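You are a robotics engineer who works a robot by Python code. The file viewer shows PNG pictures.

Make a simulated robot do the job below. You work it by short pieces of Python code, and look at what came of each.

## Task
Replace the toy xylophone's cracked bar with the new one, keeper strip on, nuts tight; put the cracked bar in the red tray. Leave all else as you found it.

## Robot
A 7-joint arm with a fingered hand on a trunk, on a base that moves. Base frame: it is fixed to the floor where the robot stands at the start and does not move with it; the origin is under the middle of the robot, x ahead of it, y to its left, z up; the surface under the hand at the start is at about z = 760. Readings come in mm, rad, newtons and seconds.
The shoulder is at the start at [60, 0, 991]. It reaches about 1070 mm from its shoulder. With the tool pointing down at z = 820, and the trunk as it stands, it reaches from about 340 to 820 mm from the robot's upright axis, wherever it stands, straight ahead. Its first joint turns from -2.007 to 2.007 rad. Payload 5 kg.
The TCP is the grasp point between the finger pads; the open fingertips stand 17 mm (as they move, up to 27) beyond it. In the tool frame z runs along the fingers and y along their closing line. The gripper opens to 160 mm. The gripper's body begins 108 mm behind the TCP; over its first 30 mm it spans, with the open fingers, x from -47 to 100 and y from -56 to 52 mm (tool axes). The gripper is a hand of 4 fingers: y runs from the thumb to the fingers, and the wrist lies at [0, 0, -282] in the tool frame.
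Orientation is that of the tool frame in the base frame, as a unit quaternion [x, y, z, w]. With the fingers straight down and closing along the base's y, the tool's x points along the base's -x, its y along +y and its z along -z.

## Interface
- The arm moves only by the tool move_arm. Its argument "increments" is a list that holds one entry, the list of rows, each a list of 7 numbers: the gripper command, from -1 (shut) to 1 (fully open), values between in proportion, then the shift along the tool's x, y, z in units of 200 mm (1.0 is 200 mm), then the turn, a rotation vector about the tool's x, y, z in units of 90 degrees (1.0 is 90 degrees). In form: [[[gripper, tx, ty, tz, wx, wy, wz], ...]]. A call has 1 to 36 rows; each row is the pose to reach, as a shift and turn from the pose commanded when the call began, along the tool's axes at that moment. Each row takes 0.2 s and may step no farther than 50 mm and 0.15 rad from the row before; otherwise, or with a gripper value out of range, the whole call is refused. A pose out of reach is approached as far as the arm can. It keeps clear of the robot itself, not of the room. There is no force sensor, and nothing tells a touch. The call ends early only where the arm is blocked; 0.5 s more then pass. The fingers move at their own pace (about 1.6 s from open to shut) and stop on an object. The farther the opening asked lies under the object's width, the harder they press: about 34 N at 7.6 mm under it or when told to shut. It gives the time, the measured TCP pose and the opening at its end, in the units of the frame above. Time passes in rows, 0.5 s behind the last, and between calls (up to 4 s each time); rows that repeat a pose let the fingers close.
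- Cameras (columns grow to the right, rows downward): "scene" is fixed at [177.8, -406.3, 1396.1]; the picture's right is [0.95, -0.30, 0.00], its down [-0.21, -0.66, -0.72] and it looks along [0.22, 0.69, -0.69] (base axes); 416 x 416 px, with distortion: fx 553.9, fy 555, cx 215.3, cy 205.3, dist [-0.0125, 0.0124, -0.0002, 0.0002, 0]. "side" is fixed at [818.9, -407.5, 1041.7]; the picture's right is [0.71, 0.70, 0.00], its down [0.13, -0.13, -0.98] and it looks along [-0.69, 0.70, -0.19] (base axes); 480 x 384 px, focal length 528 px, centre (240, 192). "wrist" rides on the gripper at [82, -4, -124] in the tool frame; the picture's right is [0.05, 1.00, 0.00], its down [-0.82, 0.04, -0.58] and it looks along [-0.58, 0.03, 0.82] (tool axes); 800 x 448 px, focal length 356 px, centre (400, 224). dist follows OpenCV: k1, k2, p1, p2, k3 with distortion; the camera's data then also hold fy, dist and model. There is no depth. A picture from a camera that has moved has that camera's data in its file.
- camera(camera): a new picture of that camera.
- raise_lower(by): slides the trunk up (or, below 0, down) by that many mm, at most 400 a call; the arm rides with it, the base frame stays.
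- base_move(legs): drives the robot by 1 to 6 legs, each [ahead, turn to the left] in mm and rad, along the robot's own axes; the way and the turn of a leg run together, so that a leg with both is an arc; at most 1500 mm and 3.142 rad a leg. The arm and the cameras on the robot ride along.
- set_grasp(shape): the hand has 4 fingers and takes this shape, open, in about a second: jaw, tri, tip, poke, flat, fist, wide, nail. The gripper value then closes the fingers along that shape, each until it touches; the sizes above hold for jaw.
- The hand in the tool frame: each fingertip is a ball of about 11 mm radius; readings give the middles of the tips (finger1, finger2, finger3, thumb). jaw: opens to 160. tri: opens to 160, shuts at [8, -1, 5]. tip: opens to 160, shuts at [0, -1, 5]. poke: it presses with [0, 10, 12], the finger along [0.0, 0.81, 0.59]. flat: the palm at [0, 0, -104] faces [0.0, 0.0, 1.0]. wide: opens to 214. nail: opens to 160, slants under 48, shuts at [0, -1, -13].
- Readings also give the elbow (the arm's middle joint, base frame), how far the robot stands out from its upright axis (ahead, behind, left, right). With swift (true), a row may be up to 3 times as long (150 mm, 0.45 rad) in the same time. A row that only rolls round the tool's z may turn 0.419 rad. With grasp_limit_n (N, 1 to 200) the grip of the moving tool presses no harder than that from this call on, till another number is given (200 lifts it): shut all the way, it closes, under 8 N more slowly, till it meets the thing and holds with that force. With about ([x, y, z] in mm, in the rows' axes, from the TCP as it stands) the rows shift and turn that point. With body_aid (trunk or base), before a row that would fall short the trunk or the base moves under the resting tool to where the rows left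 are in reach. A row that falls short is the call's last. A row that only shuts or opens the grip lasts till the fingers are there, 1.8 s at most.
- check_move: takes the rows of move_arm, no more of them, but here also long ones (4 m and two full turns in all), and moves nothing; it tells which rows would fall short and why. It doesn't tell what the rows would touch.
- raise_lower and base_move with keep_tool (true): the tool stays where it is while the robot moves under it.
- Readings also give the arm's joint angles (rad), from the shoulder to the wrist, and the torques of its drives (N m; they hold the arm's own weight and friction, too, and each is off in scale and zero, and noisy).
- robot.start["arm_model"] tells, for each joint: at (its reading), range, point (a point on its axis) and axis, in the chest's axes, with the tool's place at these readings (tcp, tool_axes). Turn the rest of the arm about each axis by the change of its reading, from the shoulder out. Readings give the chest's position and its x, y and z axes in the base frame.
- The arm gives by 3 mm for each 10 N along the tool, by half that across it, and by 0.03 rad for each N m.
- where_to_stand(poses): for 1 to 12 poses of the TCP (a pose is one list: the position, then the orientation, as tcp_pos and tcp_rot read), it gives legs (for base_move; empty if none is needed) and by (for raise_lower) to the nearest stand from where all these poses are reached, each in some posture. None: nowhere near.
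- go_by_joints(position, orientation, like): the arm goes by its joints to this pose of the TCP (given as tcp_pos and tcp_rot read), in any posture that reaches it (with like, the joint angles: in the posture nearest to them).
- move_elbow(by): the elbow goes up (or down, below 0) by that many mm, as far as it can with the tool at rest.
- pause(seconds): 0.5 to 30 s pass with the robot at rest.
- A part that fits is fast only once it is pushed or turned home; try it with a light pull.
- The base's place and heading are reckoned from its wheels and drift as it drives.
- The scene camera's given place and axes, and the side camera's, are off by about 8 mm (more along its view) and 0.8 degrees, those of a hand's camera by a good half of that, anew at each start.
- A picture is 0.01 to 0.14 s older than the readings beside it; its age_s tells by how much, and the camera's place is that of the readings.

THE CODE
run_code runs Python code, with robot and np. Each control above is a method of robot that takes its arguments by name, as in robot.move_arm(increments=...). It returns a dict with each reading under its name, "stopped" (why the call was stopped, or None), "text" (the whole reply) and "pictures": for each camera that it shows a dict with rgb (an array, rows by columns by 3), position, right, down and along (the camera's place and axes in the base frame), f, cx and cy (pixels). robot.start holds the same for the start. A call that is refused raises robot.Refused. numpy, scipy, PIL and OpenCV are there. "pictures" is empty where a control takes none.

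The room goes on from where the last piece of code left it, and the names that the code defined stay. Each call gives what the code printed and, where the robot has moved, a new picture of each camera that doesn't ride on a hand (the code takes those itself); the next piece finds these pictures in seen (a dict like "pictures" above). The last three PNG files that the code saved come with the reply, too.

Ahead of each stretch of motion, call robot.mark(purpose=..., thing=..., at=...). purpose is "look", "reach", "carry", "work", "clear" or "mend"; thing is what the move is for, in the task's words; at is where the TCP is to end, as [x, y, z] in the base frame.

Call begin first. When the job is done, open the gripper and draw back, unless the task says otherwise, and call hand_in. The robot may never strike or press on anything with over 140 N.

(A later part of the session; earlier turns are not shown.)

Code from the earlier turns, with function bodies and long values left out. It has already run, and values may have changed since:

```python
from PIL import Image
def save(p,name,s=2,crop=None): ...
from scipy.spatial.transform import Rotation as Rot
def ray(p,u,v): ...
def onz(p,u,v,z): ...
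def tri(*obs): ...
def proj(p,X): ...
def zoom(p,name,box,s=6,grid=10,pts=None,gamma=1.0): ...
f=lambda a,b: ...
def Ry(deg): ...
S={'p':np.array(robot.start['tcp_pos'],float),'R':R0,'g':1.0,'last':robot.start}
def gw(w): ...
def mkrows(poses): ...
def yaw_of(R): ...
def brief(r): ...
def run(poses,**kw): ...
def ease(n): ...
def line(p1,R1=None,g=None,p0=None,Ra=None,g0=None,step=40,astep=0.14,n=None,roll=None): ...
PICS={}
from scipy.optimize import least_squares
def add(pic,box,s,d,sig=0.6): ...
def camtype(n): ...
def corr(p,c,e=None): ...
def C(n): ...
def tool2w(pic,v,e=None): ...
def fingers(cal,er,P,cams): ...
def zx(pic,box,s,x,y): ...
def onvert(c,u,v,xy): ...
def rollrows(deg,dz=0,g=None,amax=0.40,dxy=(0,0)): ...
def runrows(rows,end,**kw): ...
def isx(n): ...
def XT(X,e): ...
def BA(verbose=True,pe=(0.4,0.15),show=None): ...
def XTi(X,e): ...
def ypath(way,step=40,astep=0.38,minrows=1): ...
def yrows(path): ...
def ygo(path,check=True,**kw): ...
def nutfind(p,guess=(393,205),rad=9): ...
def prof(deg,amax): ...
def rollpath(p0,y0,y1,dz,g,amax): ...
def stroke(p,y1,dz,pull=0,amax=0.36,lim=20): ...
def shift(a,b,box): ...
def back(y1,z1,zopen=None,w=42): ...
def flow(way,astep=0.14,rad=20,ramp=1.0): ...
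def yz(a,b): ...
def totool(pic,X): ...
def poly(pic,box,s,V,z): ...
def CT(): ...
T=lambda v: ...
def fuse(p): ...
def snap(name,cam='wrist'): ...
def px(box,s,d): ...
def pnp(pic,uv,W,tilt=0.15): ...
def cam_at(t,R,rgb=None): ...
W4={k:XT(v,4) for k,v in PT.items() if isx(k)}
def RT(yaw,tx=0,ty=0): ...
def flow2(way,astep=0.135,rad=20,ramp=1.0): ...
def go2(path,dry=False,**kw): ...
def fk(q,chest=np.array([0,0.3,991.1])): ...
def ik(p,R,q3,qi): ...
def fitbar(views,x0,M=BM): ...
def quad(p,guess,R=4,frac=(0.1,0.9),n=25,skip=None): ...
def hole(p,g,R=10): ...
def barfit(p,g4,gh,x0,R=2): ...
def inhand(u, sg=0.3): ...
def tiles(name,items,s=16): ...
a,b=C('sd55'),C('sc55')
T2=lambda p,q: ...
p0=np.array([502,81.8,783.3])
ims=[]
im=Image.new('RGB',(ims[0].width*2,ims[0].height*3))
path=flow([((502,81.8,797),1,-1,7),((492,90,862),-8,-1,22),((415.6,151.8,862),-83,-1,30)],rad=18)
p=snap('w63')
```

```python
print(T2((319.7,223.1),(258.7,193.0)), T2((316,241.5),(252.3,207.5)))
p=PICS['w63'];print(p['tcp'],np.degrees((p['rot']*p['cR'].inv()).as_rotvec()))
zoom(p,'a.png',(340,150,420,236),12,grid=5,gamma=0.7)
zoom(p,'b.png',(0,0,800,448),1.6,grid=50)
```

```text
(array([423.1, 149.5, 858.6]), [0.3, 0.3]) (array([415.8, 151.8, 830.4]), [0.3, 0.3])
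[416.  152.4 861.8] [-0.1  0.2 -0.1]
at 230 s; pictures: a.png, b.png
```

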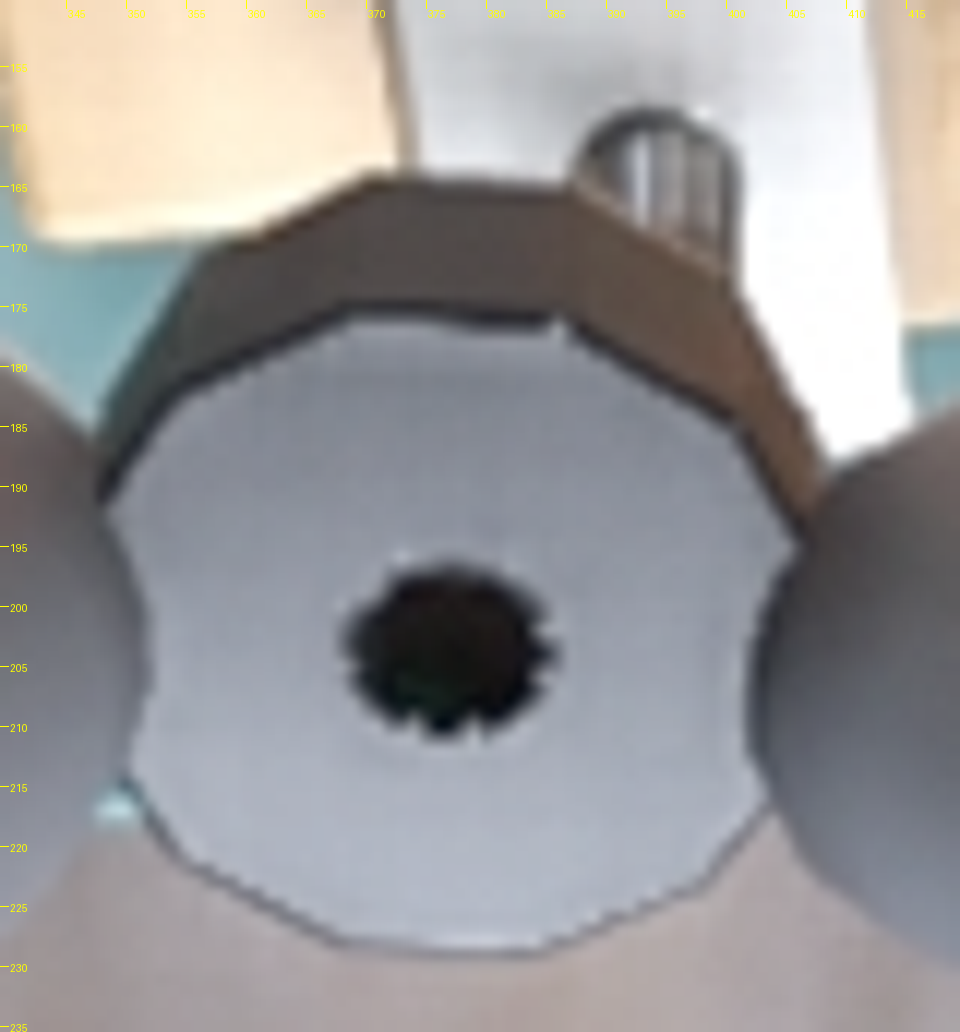

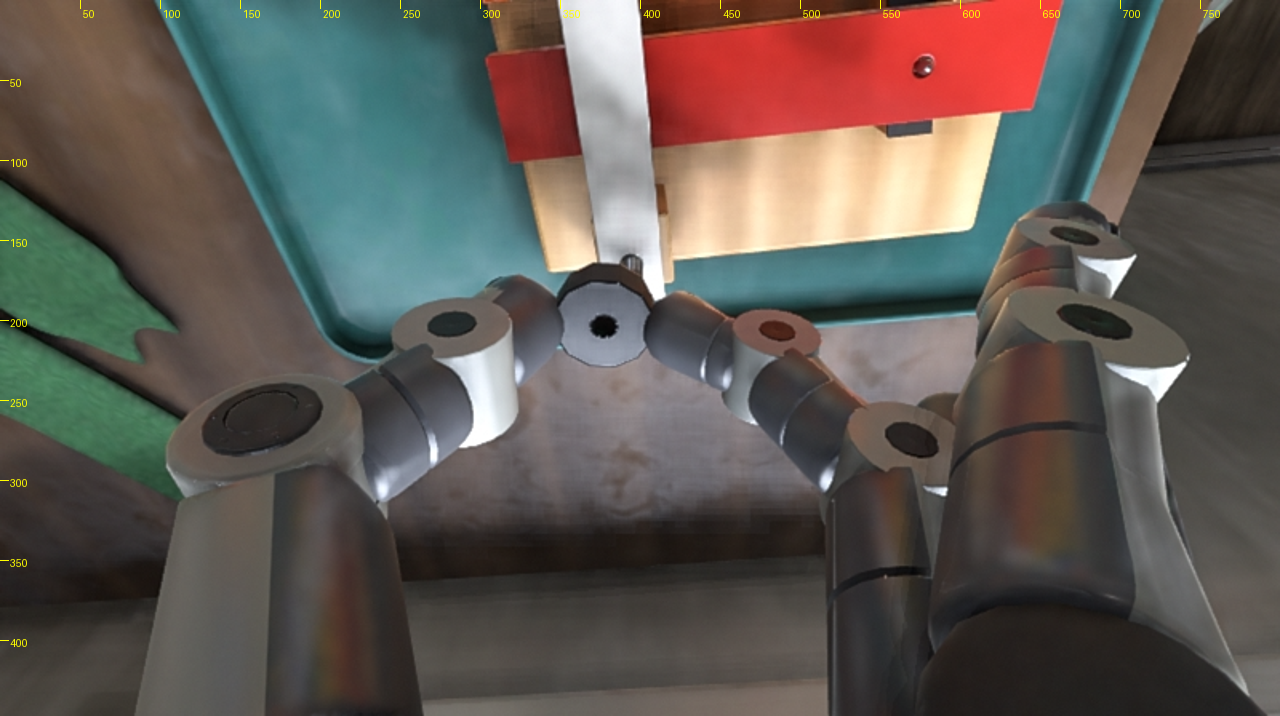

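```python
def nutfit(box,s,top,bot,hole=None):
    """top/bot: dict idx->(x,y) zoom coords; idx k vertex at angle 15+30k about tool z from +x toward +y"""
    ct=CT();Rv=13.7
    def model(x,k,h):
        a_=np.radians(15+30*k);R=Rot.from_rotvec(np.radians(x[3:6]))
        return x[:3]+R.apply([Rv*np.cos(a_),Rv*np.sin(a_),h])
    def uv(q): return np.array([box[0]+q[0]/s-.5,box[1]+q[1]/s-.5])
    def res(x):
        e=[proj(ct,model(x,k,0))-uv(q) for k,q in top.items()]+[proj(ct,model(x,k,10.5))-uv(q) for k,q in bot.items()]
        if hole is not None: e.append(proj(ct,x[:3])-uv(hole))
        return np.r_[np.ravel(e)/0.4,(x[2]-3.2)/0.7]
    s_=least_squares(res,np.array([0,0,3,0,0,0.]))
    print('nut in tool',s_.x.round(2).tolist(),'rms',round(float(np.sqrt((s_.fun[:-1]**2).mean())*0.4),2))
    return s_.x
box=(340,150,420,236)
x=nutfit(box,12,{0:(560,325),1:(737,425),-1:(350,320),-2:(180,402),4:(703,882),5:(542,955),6:(340,942),7:(182,862)},{-1:(372,176),0:(572,190),-2:(203,255),1:(735,280)},(448,652))
c=C('w63')
# stud foot: centre of strip hole ring / stud edges
print('stud', [onz(c,394.0,163.8,819.1)], 'strip edges',onz(c,373.2,160,819.1),onz(c,412.5,160,819.1))
print('nut world',p['tcp']+p['rot'].apply(x[:3]))
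print([ (k,onz(c,u,v,z)) for k,(u,v,z) in dict(Rpp=(318,101.5,806.2),Rpm=(303.5,36,806.2),Rmp=(645,68,806.2),base_pp=(342.5,169.5,778.6),pinR=(577.5,41,806.6)).items()],[W4[k] for k in ['Rpp','Rpm','Rmp','base_pp','pinR']])
```

```text
nut in tool [0.82, -7.37, 3.37, -0.05, 0.62, 0.36] rms 0.25
stud [array([416.1, 151.4, 819.1])] strip edges [426.6 148.4 819.1] [406.4 150.  819.1]
nut world [423.2 150.6 858.4]
[('Rpp', array([451.8, 120.6, 806.2])), ('Rpm', array([452.4,  91.2, 806.2])), ('Rmp', array([292.2, 116.6, 806.2])), ('base_pp', array([451.4, 172.2, 778.6])), ('pinR', array([327.5, 102.3, 806.6]))] [array([451.2, 120.2, 806.2]), array([452. ,  90.8, 806.2]), array([292.6, 116.5, 806.2]), array([451.1, 171.7, 778.6]), array([327.6, 102.5, 806.6])]
at 230 s; pictures: none, as the robot has not moved
```

```python
NT=np.array([0.8,-7.4,0]);N=np.array([415.6,151.8,0])
def about(N,NT,yaw,z):
    q=N-Ry(yaw).apply(NT);q[2]=z;return q
t=about(N,NT,-83,851.8);print(t)
r=ygo([(t+[1.5,-0.4,6],-83,-1),(t+[0,0,2],-83,-1),(t,-83,-1)])
p=snap('w64');snap('sd64','side');snap('sc64','scene')
print(p['tcp'],np.degrees((p['rot']*p['cR'].inv()).as_rotvec()))
zoom(p,'a.png',(290,100,500,260),5,grid=10,gamma=0.8)
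tiles('b.png',[(PICS['sd64'],(316,238),18,18),(PICS['sc64'],(253,203),18,18)],s=16)
```

```text
[408.4 153.5 851.8]
t 231.2 stop None pos [409.4, 153.9, 851.3] err [ 1.   0.4 -0.5] rot err deg [-0.24, 0.1, -0.19] w 27.9
   q [0.901, 0.579, 1.564, 2.248, -1.023, 1.196, -2.274] tau [1.03, -8.64, 6.98, -6.78, 0.03, 0.19, 0.54] tips [[30.2, 103.1, 2.2], [-0.5, 13.5, 3.4], [-29.6, 98.9, 3.5], [0.4, -30.3, 3.7]]
[409.1 154.1 851.3] [-0.   0.2  0.1]
at 231 s; pictures: scene, side, a.png, t.png, b.png
```

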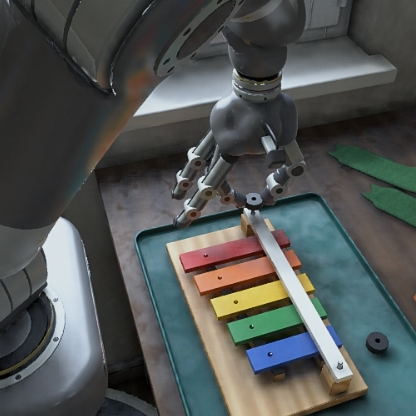

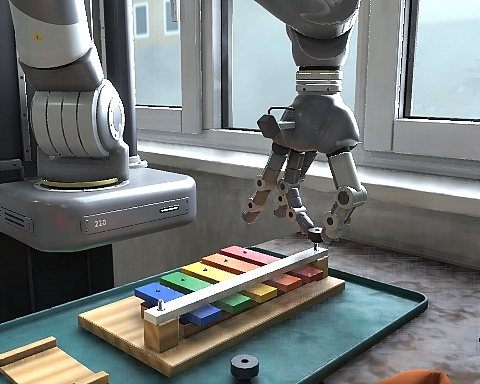

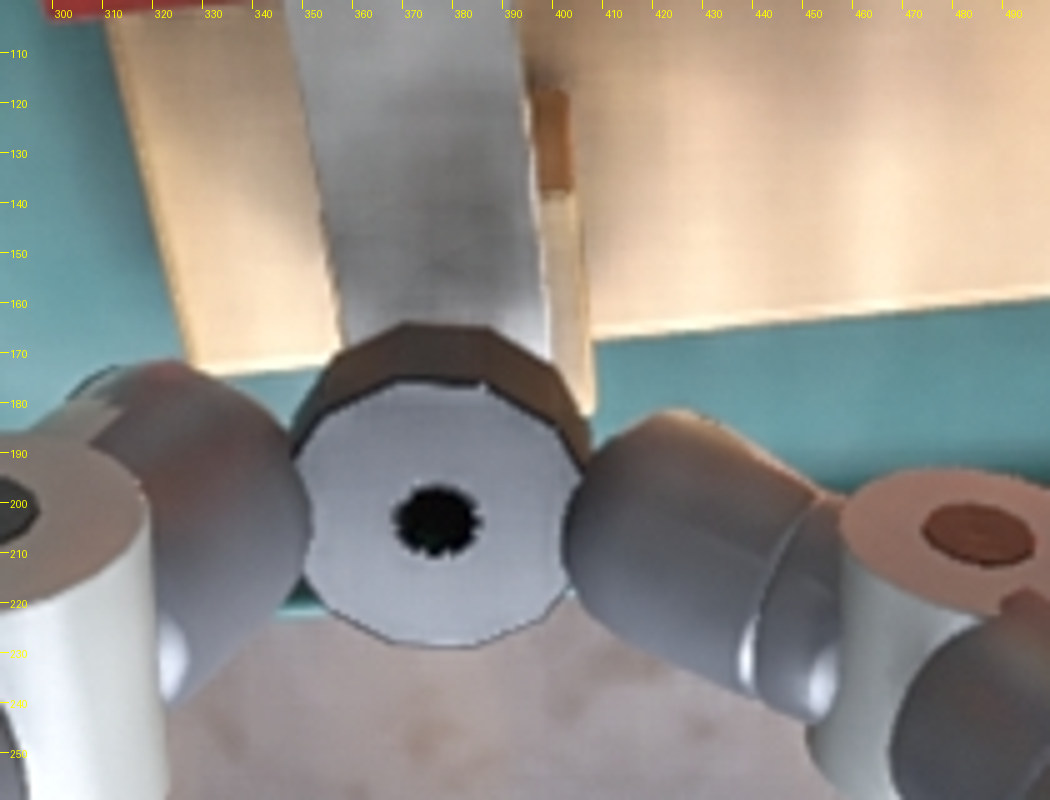

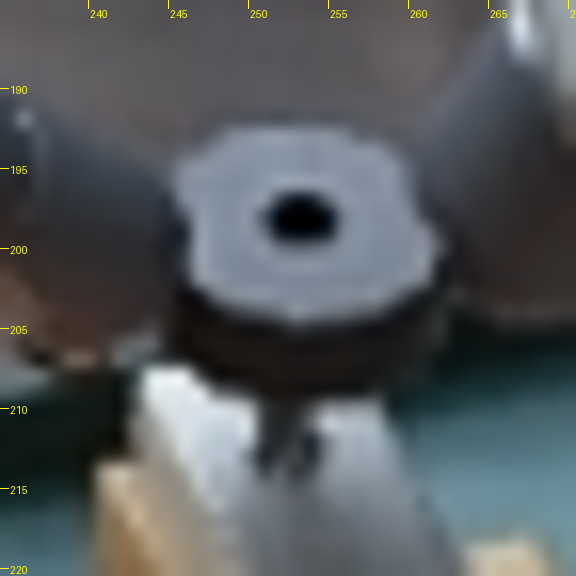

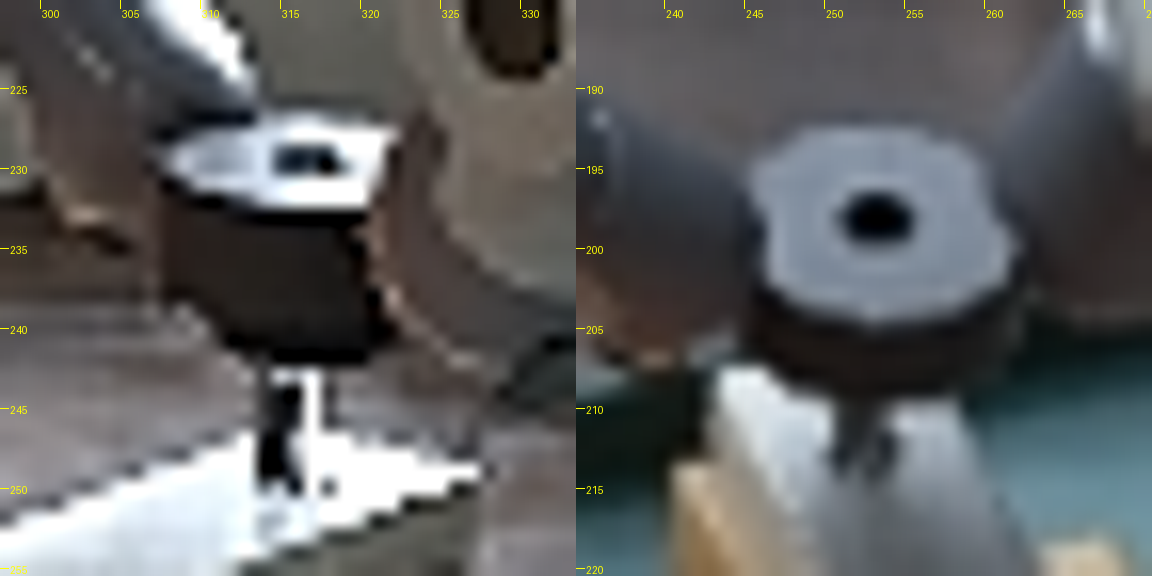

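```python
print(T2((316.6,229.5),(253.2,198.1)))
for z in (847.8,830,819.1): print(z,proj(a,[415.8,151.8,z]),proj(b,[415.8,151.8,z]))
c=C('w64');print(onz(c,357,160,819.1),onz(c,398.3,160,819.1),onz(c,328,174.3,778.6), p['tcp']+p['rot'].apply(x[:3]))
```

```text
(array([416.3, 152.3, 847.8]), [0.4, 0.4])
847.8 [316.2 229.3] [252.9 198.7]
830 [315.8 241.9] [252.3 207.5]
819.1 [315.6 249.5] [251.9 212.8]
[426.4 144.8 819.1] [406.5 146.2 819.1] [451.8 171.7 778.6] [416.3 152.4 847.9]
at 231 s; pictures: none, as the robot has not moved
```

```python
N=np.array([415.2,151.3,0])
f=lambda z:(about(N,NT,-83,z),-83,-1)
r=ygo([f(850.5),f(848),f(845.5),f(843.0)])
p=snap('w65');snap('sd65','side');snap('sc65','scene')
print(p['tcp'],np.degrees((p['rot']*p['cR'].inv()).as_rotvec()),nutfind(p,(377,204)),nutfind(PICS['w64'],(377,204)))
def toy(n,ref='60'):
    print('toy sc',shift(PICS['sc'+ref],PICS['sc'+n],(215,375,250,398)),shift(PICS['sc'+ref],PICS['sc'+n],(162,238,195,270)),shift(PICS['sc'+ref],PICS['sc'+n],(330,372,372,398)),'sd',shift(PICS['sd'+ref],PICS['sd'+n],(72,300,120,340)),shift(PICS['sd'+ref],PICS['sd'+n],(150,345,200,367)),shift(PICS['sd'+ref],PICS['sd'+n],(320,272,350,295)))
toy('65')
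zoom(p,'a.png',(290,100,500,260),5,grid=10,gamma=0.8)
tiles('b.png',[(PICS['sd65'],(316,241),18,18),(PICS['sc65'],(253,205),18,18)],s=16)
```

```text
t 232.2 stop None pos [408.4, 153.1, 843.1] err [0.4 0.1 0.1] rot err deg [-0.32, 0.02, -0.19] w 28.0
   q [0.885, 0.585, 1.539, 2.258, -1.033, 1.173, -2.255] tau [0.65, -9.0, 5.65, -6.05, -0.28, 0.0, 0.57] tips [[30.2, 103.1, 2.2], [-0.1, 13.3, 4.2], [-29.6, 98.9, 3.5], [0.4, -30.3, 3.7]]
[408.3 153.3 843.2] [0.  0.2 0.1] (array([377. , 204.5]), np.uint64(182)) (array([377. , 203.5]), np.uint64(181))
toy sc ([0.0, -0.25], 1.0) ([0.0, -0.25], 0.93) ([0.0, 0.0], 0.99) sd ([0.0, 0.0], 1.0) ([0.0, 0.0], 0.98) ([0.25, 0.0], 0.98)
at 232 s; pictures: scene, side, a.png, t.png, b.png
```

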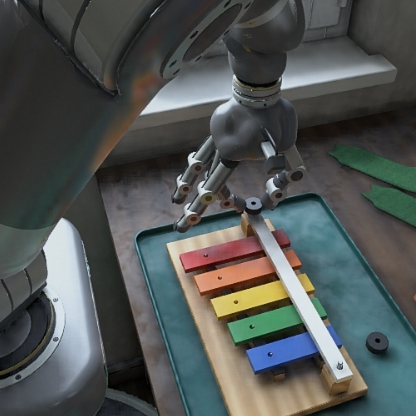

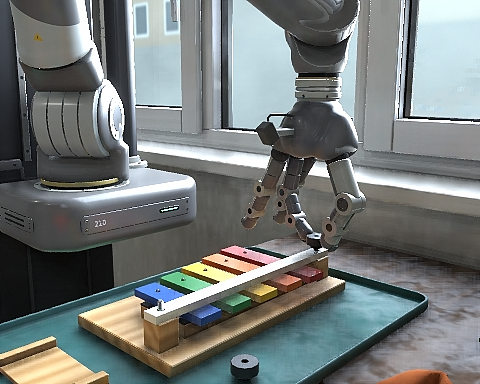

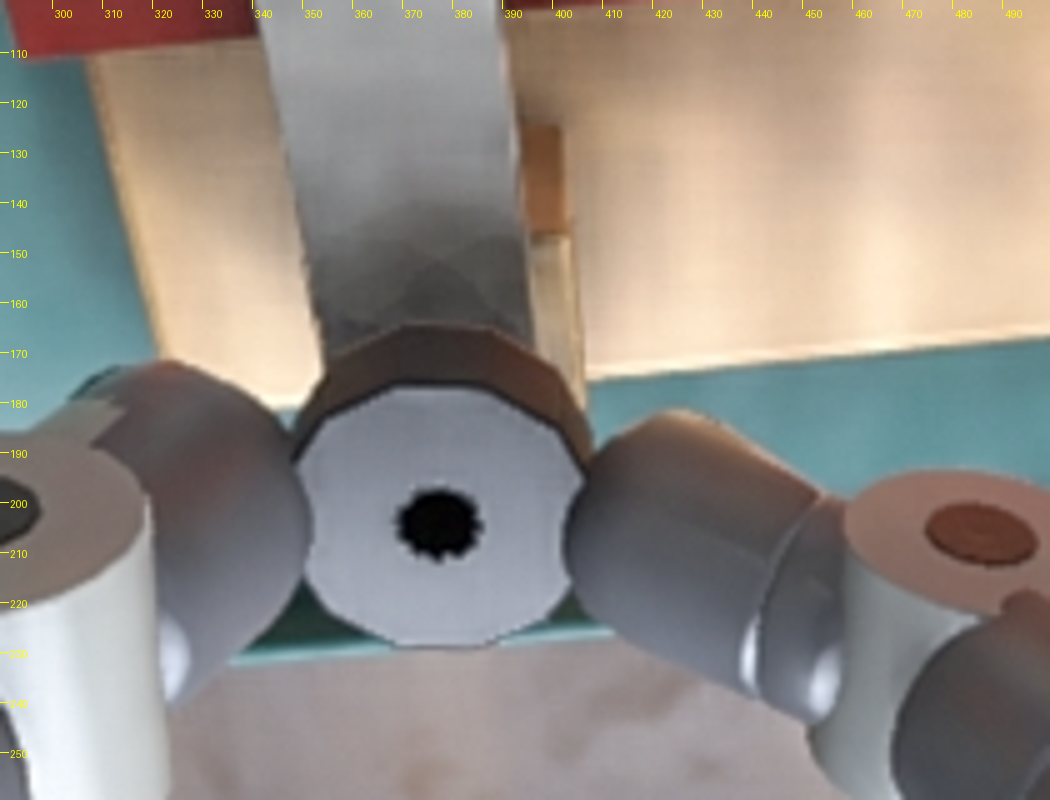

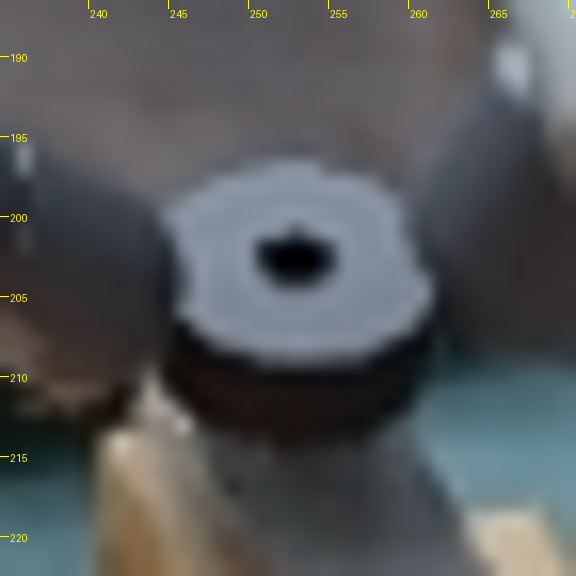

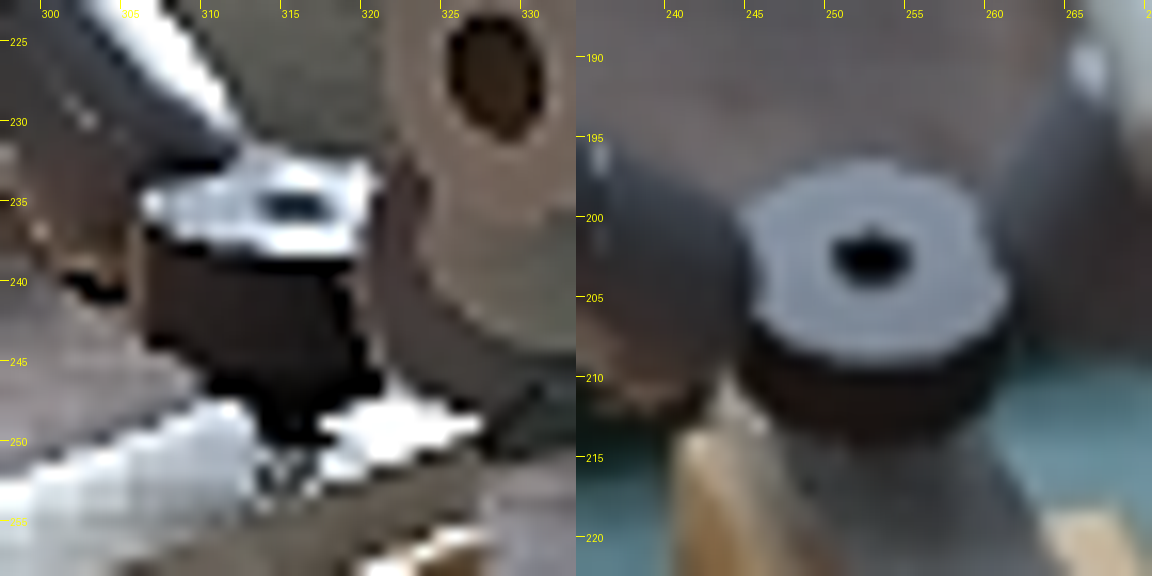

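```python
robot.mark(purpose='work',thing='far nut',at=about(N,NT,247,841.6).round(1).tolist())
path=[(about(N,NT,-83+330*s,843.0-0.5*min(1,s*6)-1.0*s),-83+330*s,-1.0) for s in prof(330,0.26)]
print(len(path))
r=ygo(path,swift=True,grasp_limit_n=20)
p=snap('w66');snap('sd66','side');snap('sc66','scene')
print(p['tcp'],np.degrees((p['rot']*p['cR'].inv()).as_rotvec()),nutfind(p,(377,204)))
toy('66')
zoom(p,'a.png',(290,100,500,260),5,grid=10,gamma=0.8)
tiles('b.png',[(PICS['sd66'],(316,241),18,18),(PICS['sc66'],(253,205),18,18)],s=16)
```

```text
24
t 237.4 stop None pos [408.0, 149.3, 841.5] err [-0.1  0.2  0. ] rot err deg [0.25, -0.03, -0.26] w 28.6
   q [0.143, 0.098, 0.569, 2.272, -0.318, 0.915, 2.974] tau [1.62, -10.06, -0.17, -6.88, -0.29, 0.37, 0.5] tips [[30.2, 103.1, 2.2], [-0.3, 13.3, 3.3], [-29.6, 98.9, 3.5], [0.4, -30.3, 3.7]]
[408.1 149.5 841.5] [ 0.1 -0.2  0.1] (array([376. , 204.5]), np.uint64(181))
toy sc ([0.0, -0.25], 1.0) ([0.25, -0.25], 0.95) ([0.0, 0.0], 0.98) sd ([0.0, 0.0], 0.99) ([-0.25, 0.0], 0.97) ([0.25, 0.0], 0.98)
at 237 s; pictures: scene, side, a.png, t.png, b.png
```

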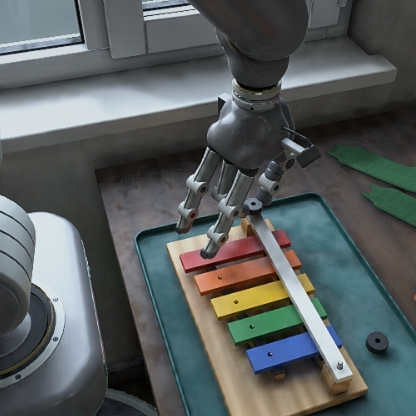

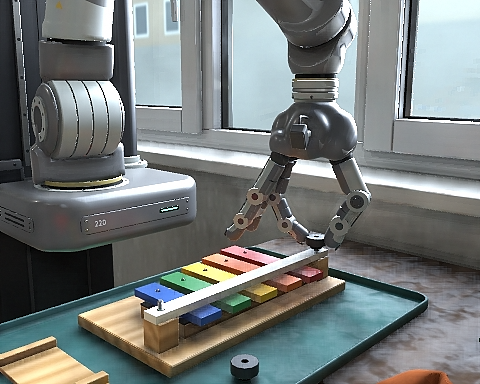

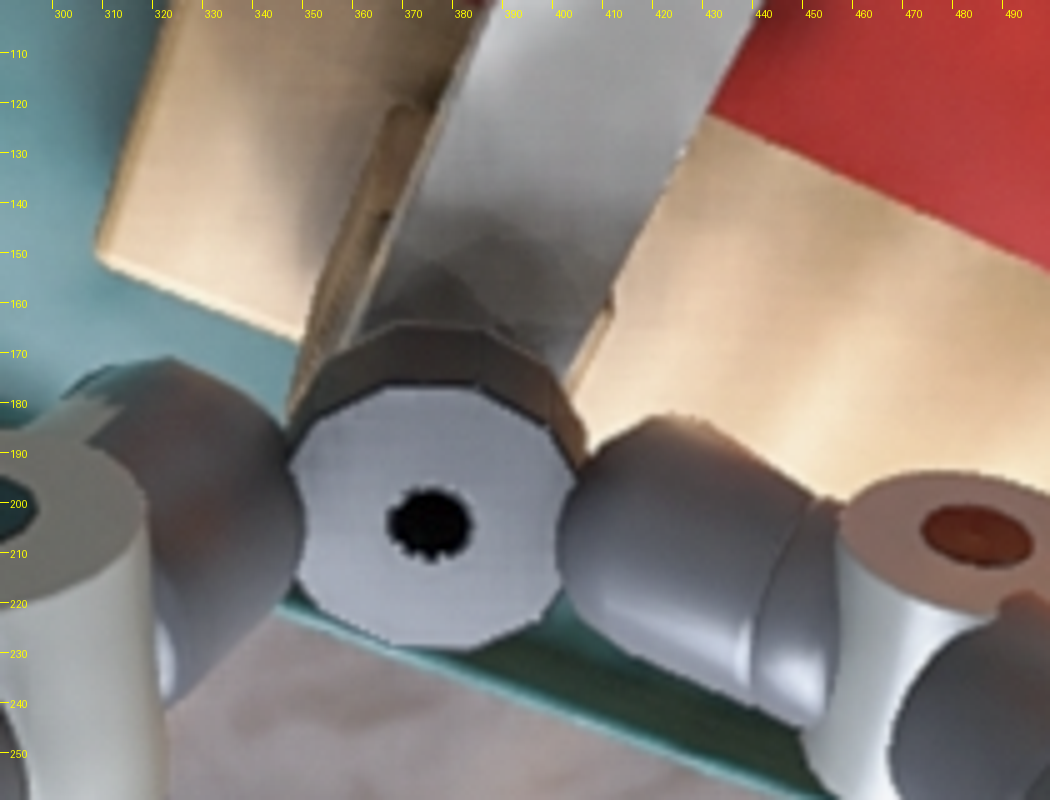

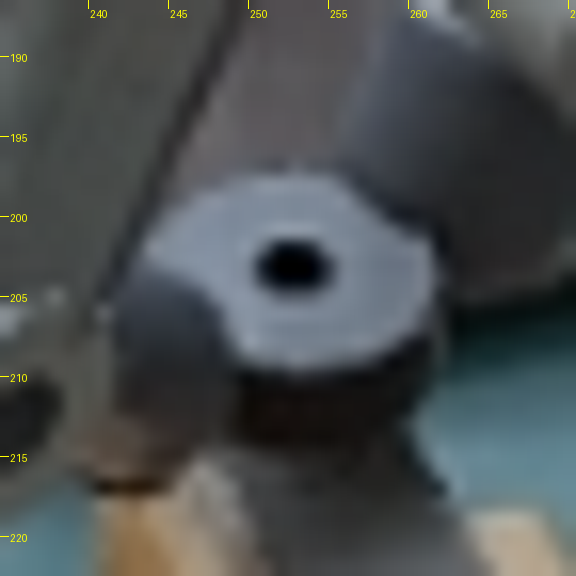

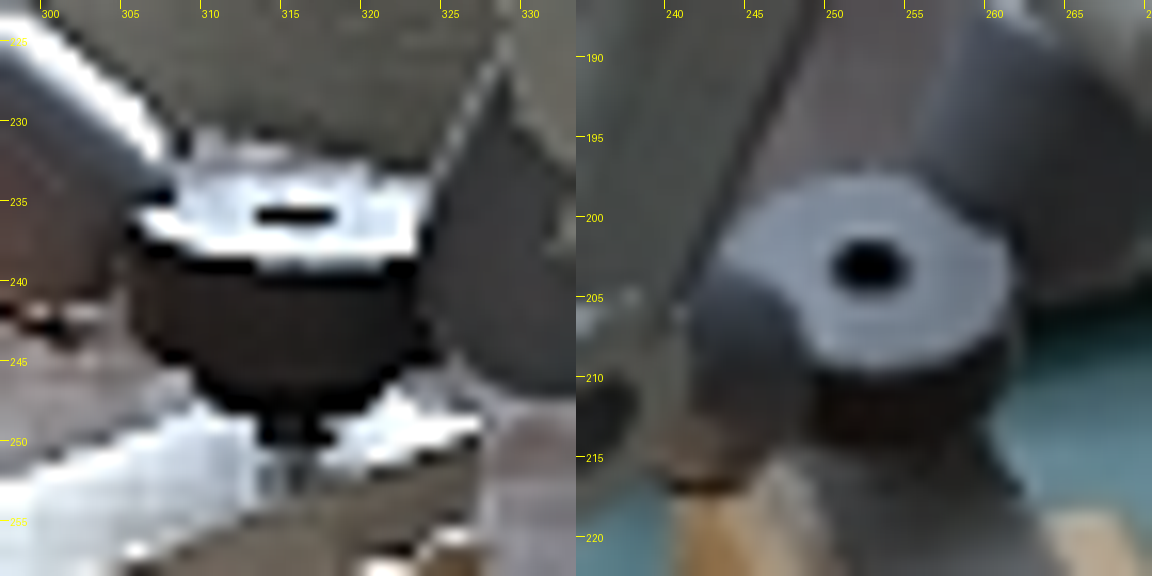

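```python
print(T2((316.0,235.3),(252.8,202.6)),T2((315.9,235.9),(252.8,203.1)))
PF=np.array([415.2,151.5,841.5])
p0=S['p'].copy()
path=[(p0,247,gw(42)),((p0+PF)/2,245,gw(42)),(PF,240,gw(42))]+rollpath(PF,240,-83,0,gw(42),0.41)
r=ygo(path)
p=snap('w67');snap('sd67','side');snap('sc67','scene')
print(p['tcp'],np.degrees((p['rot']*p['cR'].inv()).as_rotvec()),nutfind(p))
toy('67')
zoom(p,'a.png',(290,100,500,260),5,grid=10,gamma=0.8,pts=[(393.5,206)])
tiles('b.png',[(PICS['sd67'],(316,241),18,18),(PICS['sc67'],(253,205),18,18)],s=16)
```

```text
(array([416. , 151.7, 839.6]), [0.2, 0.2]) (array([415.9, 151.6, 838.8]), [0.2, 0.2])
t 242.3 stop None pos [415.2, 151.3, 839.6] err [ 0.  -0.2 -1.9] rot err deg [-0.1, -0.24, -0.35] w 43.3
   q [0.88, 0.597, 1.522, 2.25, -1.047, 1.169, -2.262] tau [0.2, -10.13, 6.73, -6.41, 0.18, 0.18, 0.54] tips [[29.2, 125.3, -15.3], [0.1, 32.1, 5.8], [-29.8, 125.0, -15.5], [0.2, -33.8, 4.0]]
[415.7 151.3 840.3] [0.2 0.  0.2] (array([394., 209.]), np.uint64(176))
toy sc ([0.0, -0.25], 0.99) ([0.25, -0.25], 0.95) ([0.0, 0.0], 0.99) sd ([0.0, 0.0], 1.0) ([-0.25, 0.0], 0.97) ([0.25, 0.0], 0.98)
at 242 s; pictures: scene, side, a.png, t.png, b.png
```

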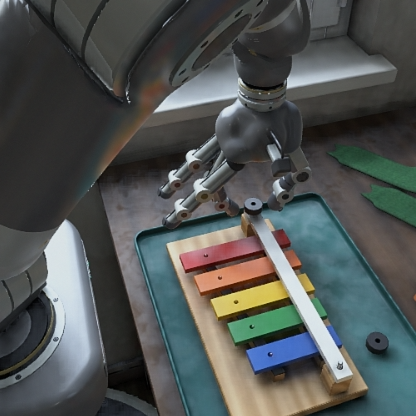

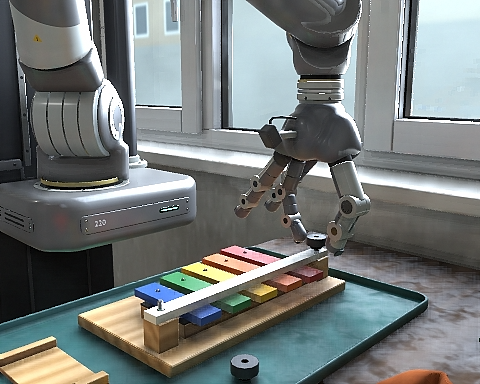

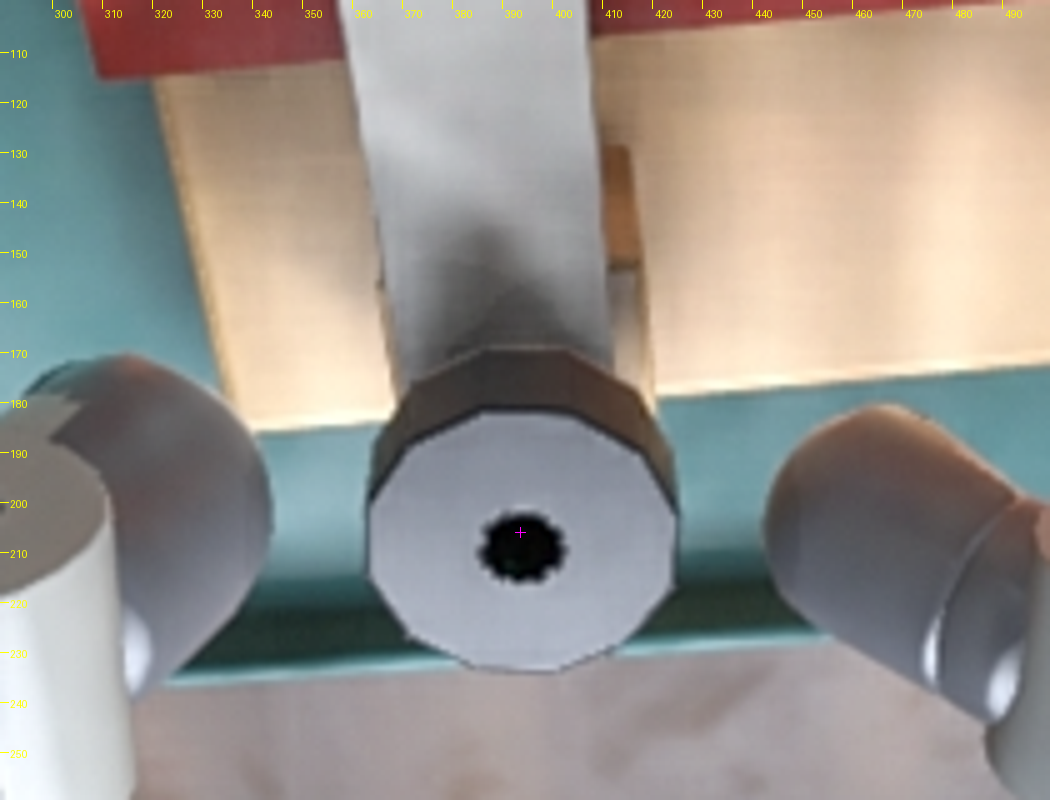

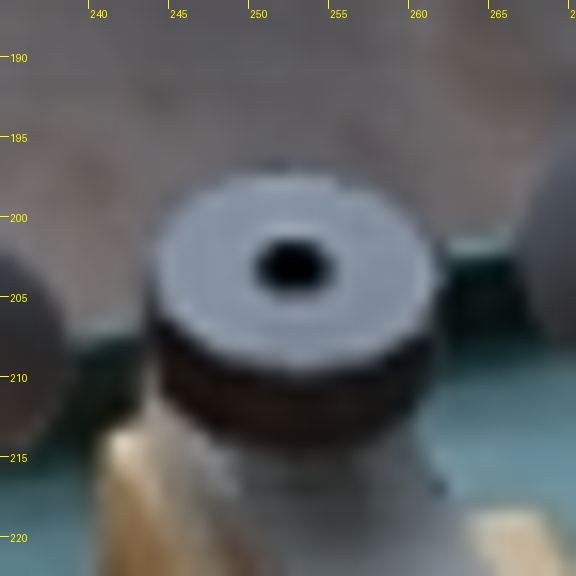

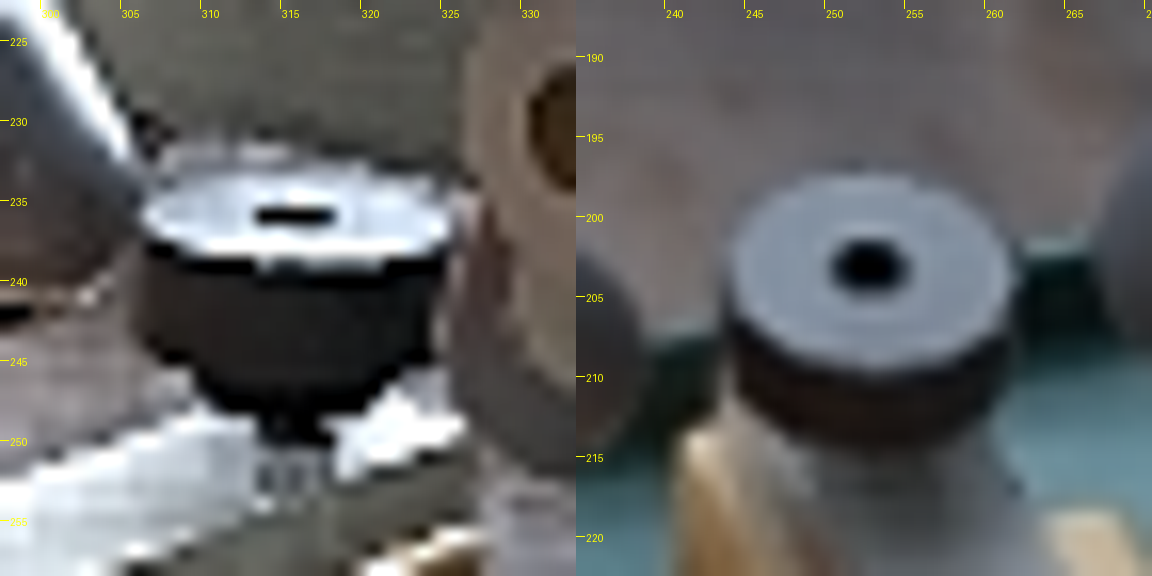

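```python
def look(n,sdc=(316,241),scc=(253,205)):
    p=snap('w'+n);snap('sd'+n,'side');snap('sc'+n,'scene')
    print(p['tcp'],np.degrees((p['rot']*p['cR'].inv()).as_rotvec()),nutfind(p))
    toy(n)
    zoom(p,'a.png',(290,100,500,260),5,grid=10,gamma=0.8,pts=[(393.5,206)])
    tiles('b.png',[(PICS['sd'+n],sdc,18,18),(PICS['sc'+n],scc,18,18)],s=16)
    return p
robot.mark(purpose='work',thing='far nut',at=[415.2,151.5,841])
r=stroke(S['p'],247,-0.6)
p=look('68a')
r=back(-83,841.5)
p=look('68')
print('nut shift',shift(PICS['sd67'],PICS['sd68'],(308,232,324,246)),shift(PICS['sc67'],PICS['sc68'],(245,197,261,211)))
```

```text
t 247.1 stop None pos [415.7, 151.2, 838.5] err [ 0.5 -0.3 -2.4] rot err deg [-0.03, 0.16, -0.0] w 23.0
   q [0.194, 0.127, 0.627, 2.251, -0.353, 0.922, 3.004] tau [-0.13, -11.61, 0.73, -9.01, 0.0, 0.19, 0.54] tips [[30.5, 97.8, 4.4], [0.2, 21.2, 6.1], [-29.4, 98.1, 4.9], [0.1, -23.4, 3.9]]
[415.5 151.2 839.6] [-0.1 -0.  -0. ] (array([394., 209.]), np.uint64(170))
toy sc ([0.0, 0.5], 1.0) ([0.0, 0.25], 0.95) ([0.0, 0.5], 0.98) sd ([-1.0, 0.25], 0.99) ([-0.75, 0.0], 0.97) ([-0.5, 0.0], 0.97)
t 251.7 stop None pos [416.4, 152.2, 840.9] err [ 1.2  0.7 -0.6] rot err deg [0.16, -0.01, -0.35] w 42.0
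   q [0.878, 0.579, 1.518, 2.251, -1.033, 1.157, -2.265] tau [0.14, -9.86, 6.48, -6.86, 0.15, 0.24, 0.52] tips [[30.0, 122.0, -13.2], [-0.3, 31.4, 5.3], [-30.2, 123.9, -14.7], [0.0, -32.6, 4.3]]
[415.8 152.2 840.7] [ 0.  -0.1  0.2] (array([396. , 205.5]), np.uint64(181))
toy sc ([-0.25, 0.25], 1.0) ([0.0, 0.5], 0.94) ([0.0, 0.75], 0.99) sd ([-1.0, 0.25], 0.99) ([-0.75, 0.0], 0.97) ([-0.25, 0.0], 0.97)
nut shift ([-0.5, 0.75], 0.95) ([-0.25, 0.75], 0.99)
at 252 s; pictures: scene, side, a.png, t.png, b.png
```

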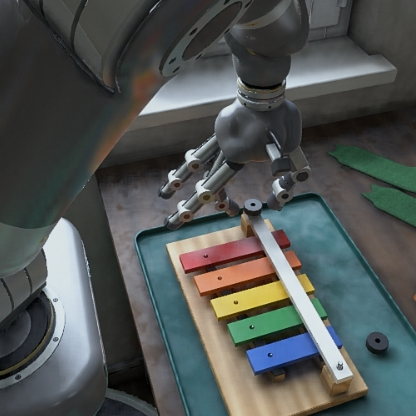

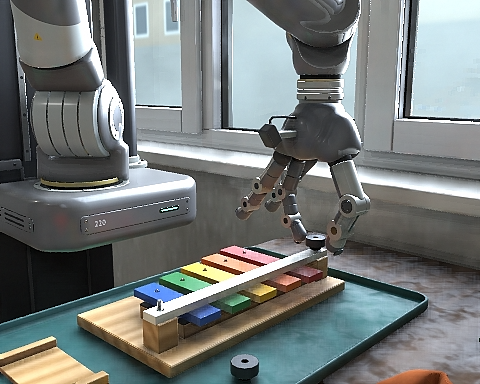

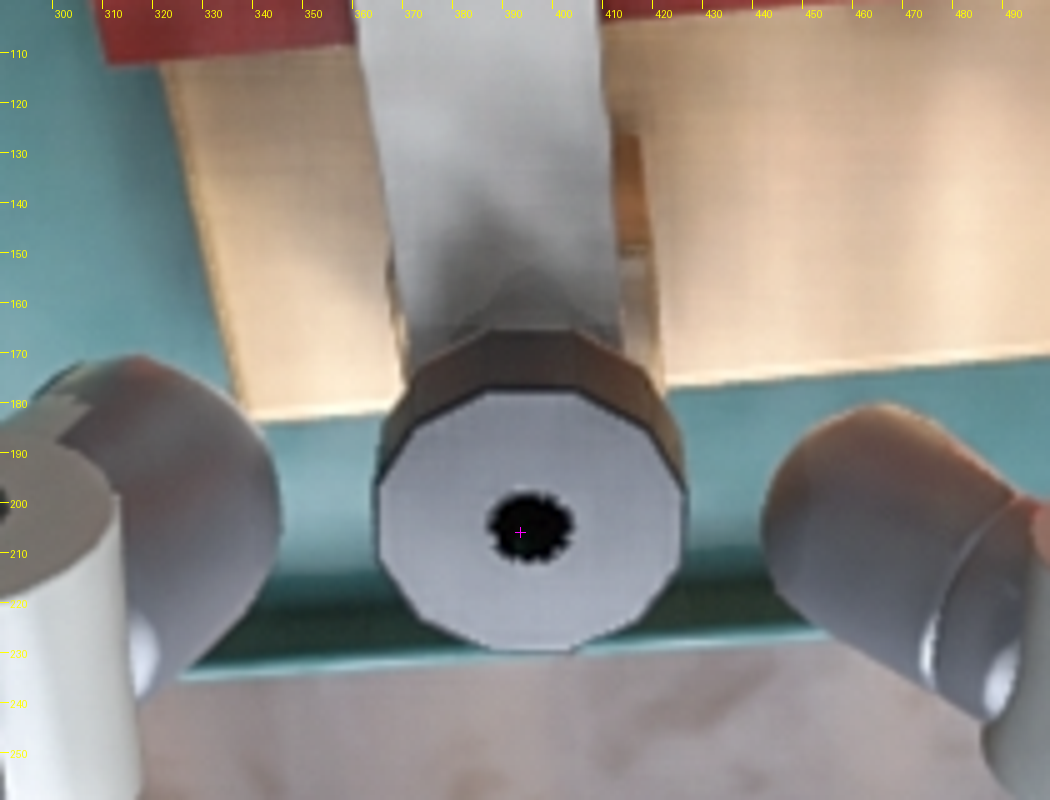

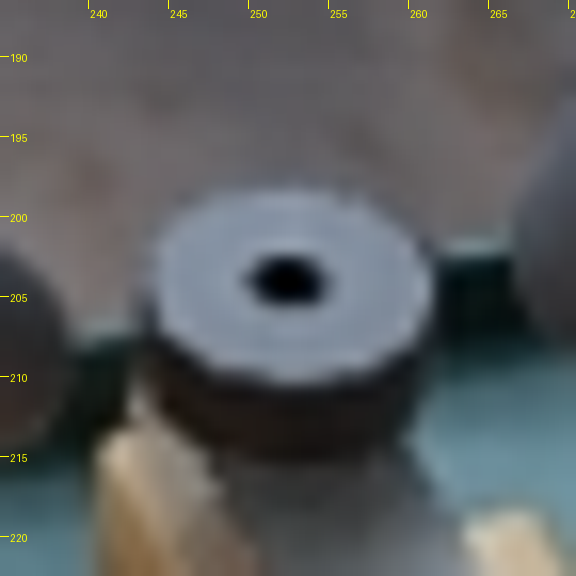

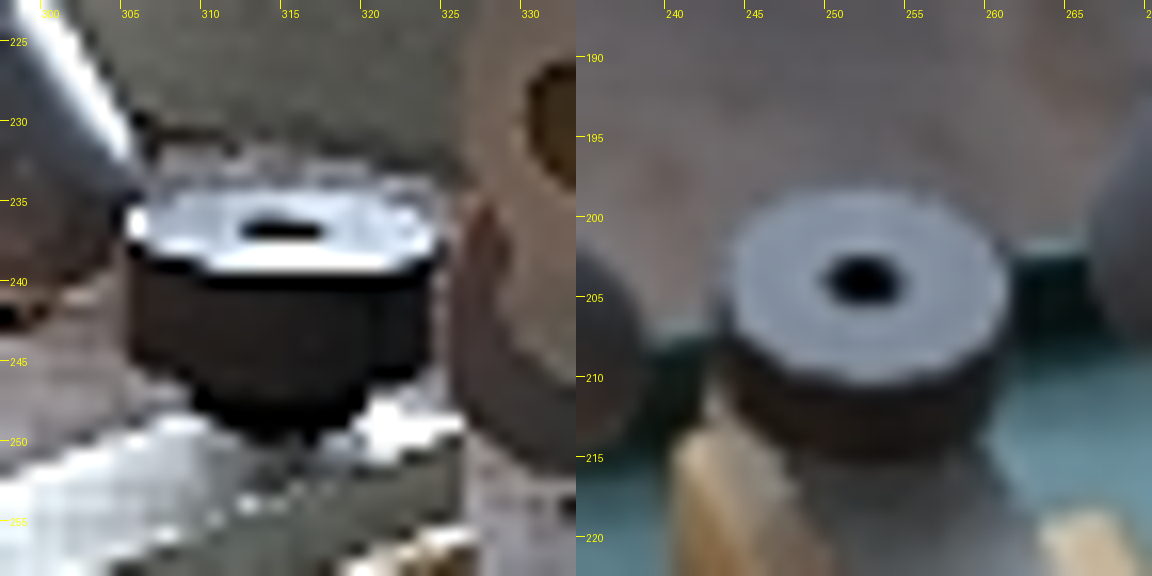

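```python
print(T2((315.2,236.7),(252.4,204.0)))
r=stroke((415.0,151.2,841.5),247,-0.4)
p=look('69a')
r=back(-83,841.3)
p=look('69')
print('nut shift',shift(PICS['sd67'],PICS['sd69'],(308,232,324,246)),shift(PICS['sc67'],PICS['sc69'],(245,197,261,211)))
```

```text
(array([415.2, 151.1, 837.6]), [0.3, 0.3])
t 257.5 stop None pos [416.1, 151.8, 840.6] err [ 1.1  0.6 -0.5] rot err deg [-0.19, -0.29, -0.1] w 23.6
   q [0.188, 0.129, 0.618, 2.246, -0.346, 0.929, 2.99] tau [1.15, -12.12, 0.33, -8.25, -0.24, 0.58, 0.49] tips [[29.9, 97.8, 4.6], [0.5, 21.3, 6.0], [-30.3, 93.9, 4.7], [-0.8, -23.4, 2.9]]
[415.6 152.  840.5] [0.1 0.2 0.1] (array([393. , 205.5]), np.uint64(177))
toy sc ([0.0, 0.0], 1.0) ([0.5, 0.0], 0.95) ([0.0, 0.5], 0.98) sd ([-0.5, 0.0], 0.99) ([-0.75, 0.0], 0.97) ([0.25, 0.0], 0.97)
t 263.1 stop None pos [414.5, 150.7, 840.4] err [-0.5 -0.5 -0.9] rot err deg [0.0, 0.0, -0.11] w 40.7
   q [0.873, 0.559, 1.504, 2.25, -1.002, 1.145, -2.281] tau [1.11, -9.6, 6.73, -7.01, 0.07, 0.28, 0.47] tips [[30.3, 121.6, -12.6], [0.1, 31.5, 5.6], [-29.7, 122.2, -11.7], [0.4, -33.0, 3.7]]
[414.7 151.8 840.4] [0.  0.  0.1] (array([390.5, 203.5]), np.uint64(180))
toy sc ([0.0, 0.0], 1.0) ([0.5, 0.0], 0.94) ([0.0, 0.75], 0.99) sd ([-0.5, 0.0], 0.99) ([-0.5, 0.0], 0.97) ([0.25, 0.25], 0.97)
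nut shift ([0.0, 1.5], 0.93) ([0.5, 1.25], 0.98)
at 263 s; pictures: scene, side, a.png, t.png, b.png
```

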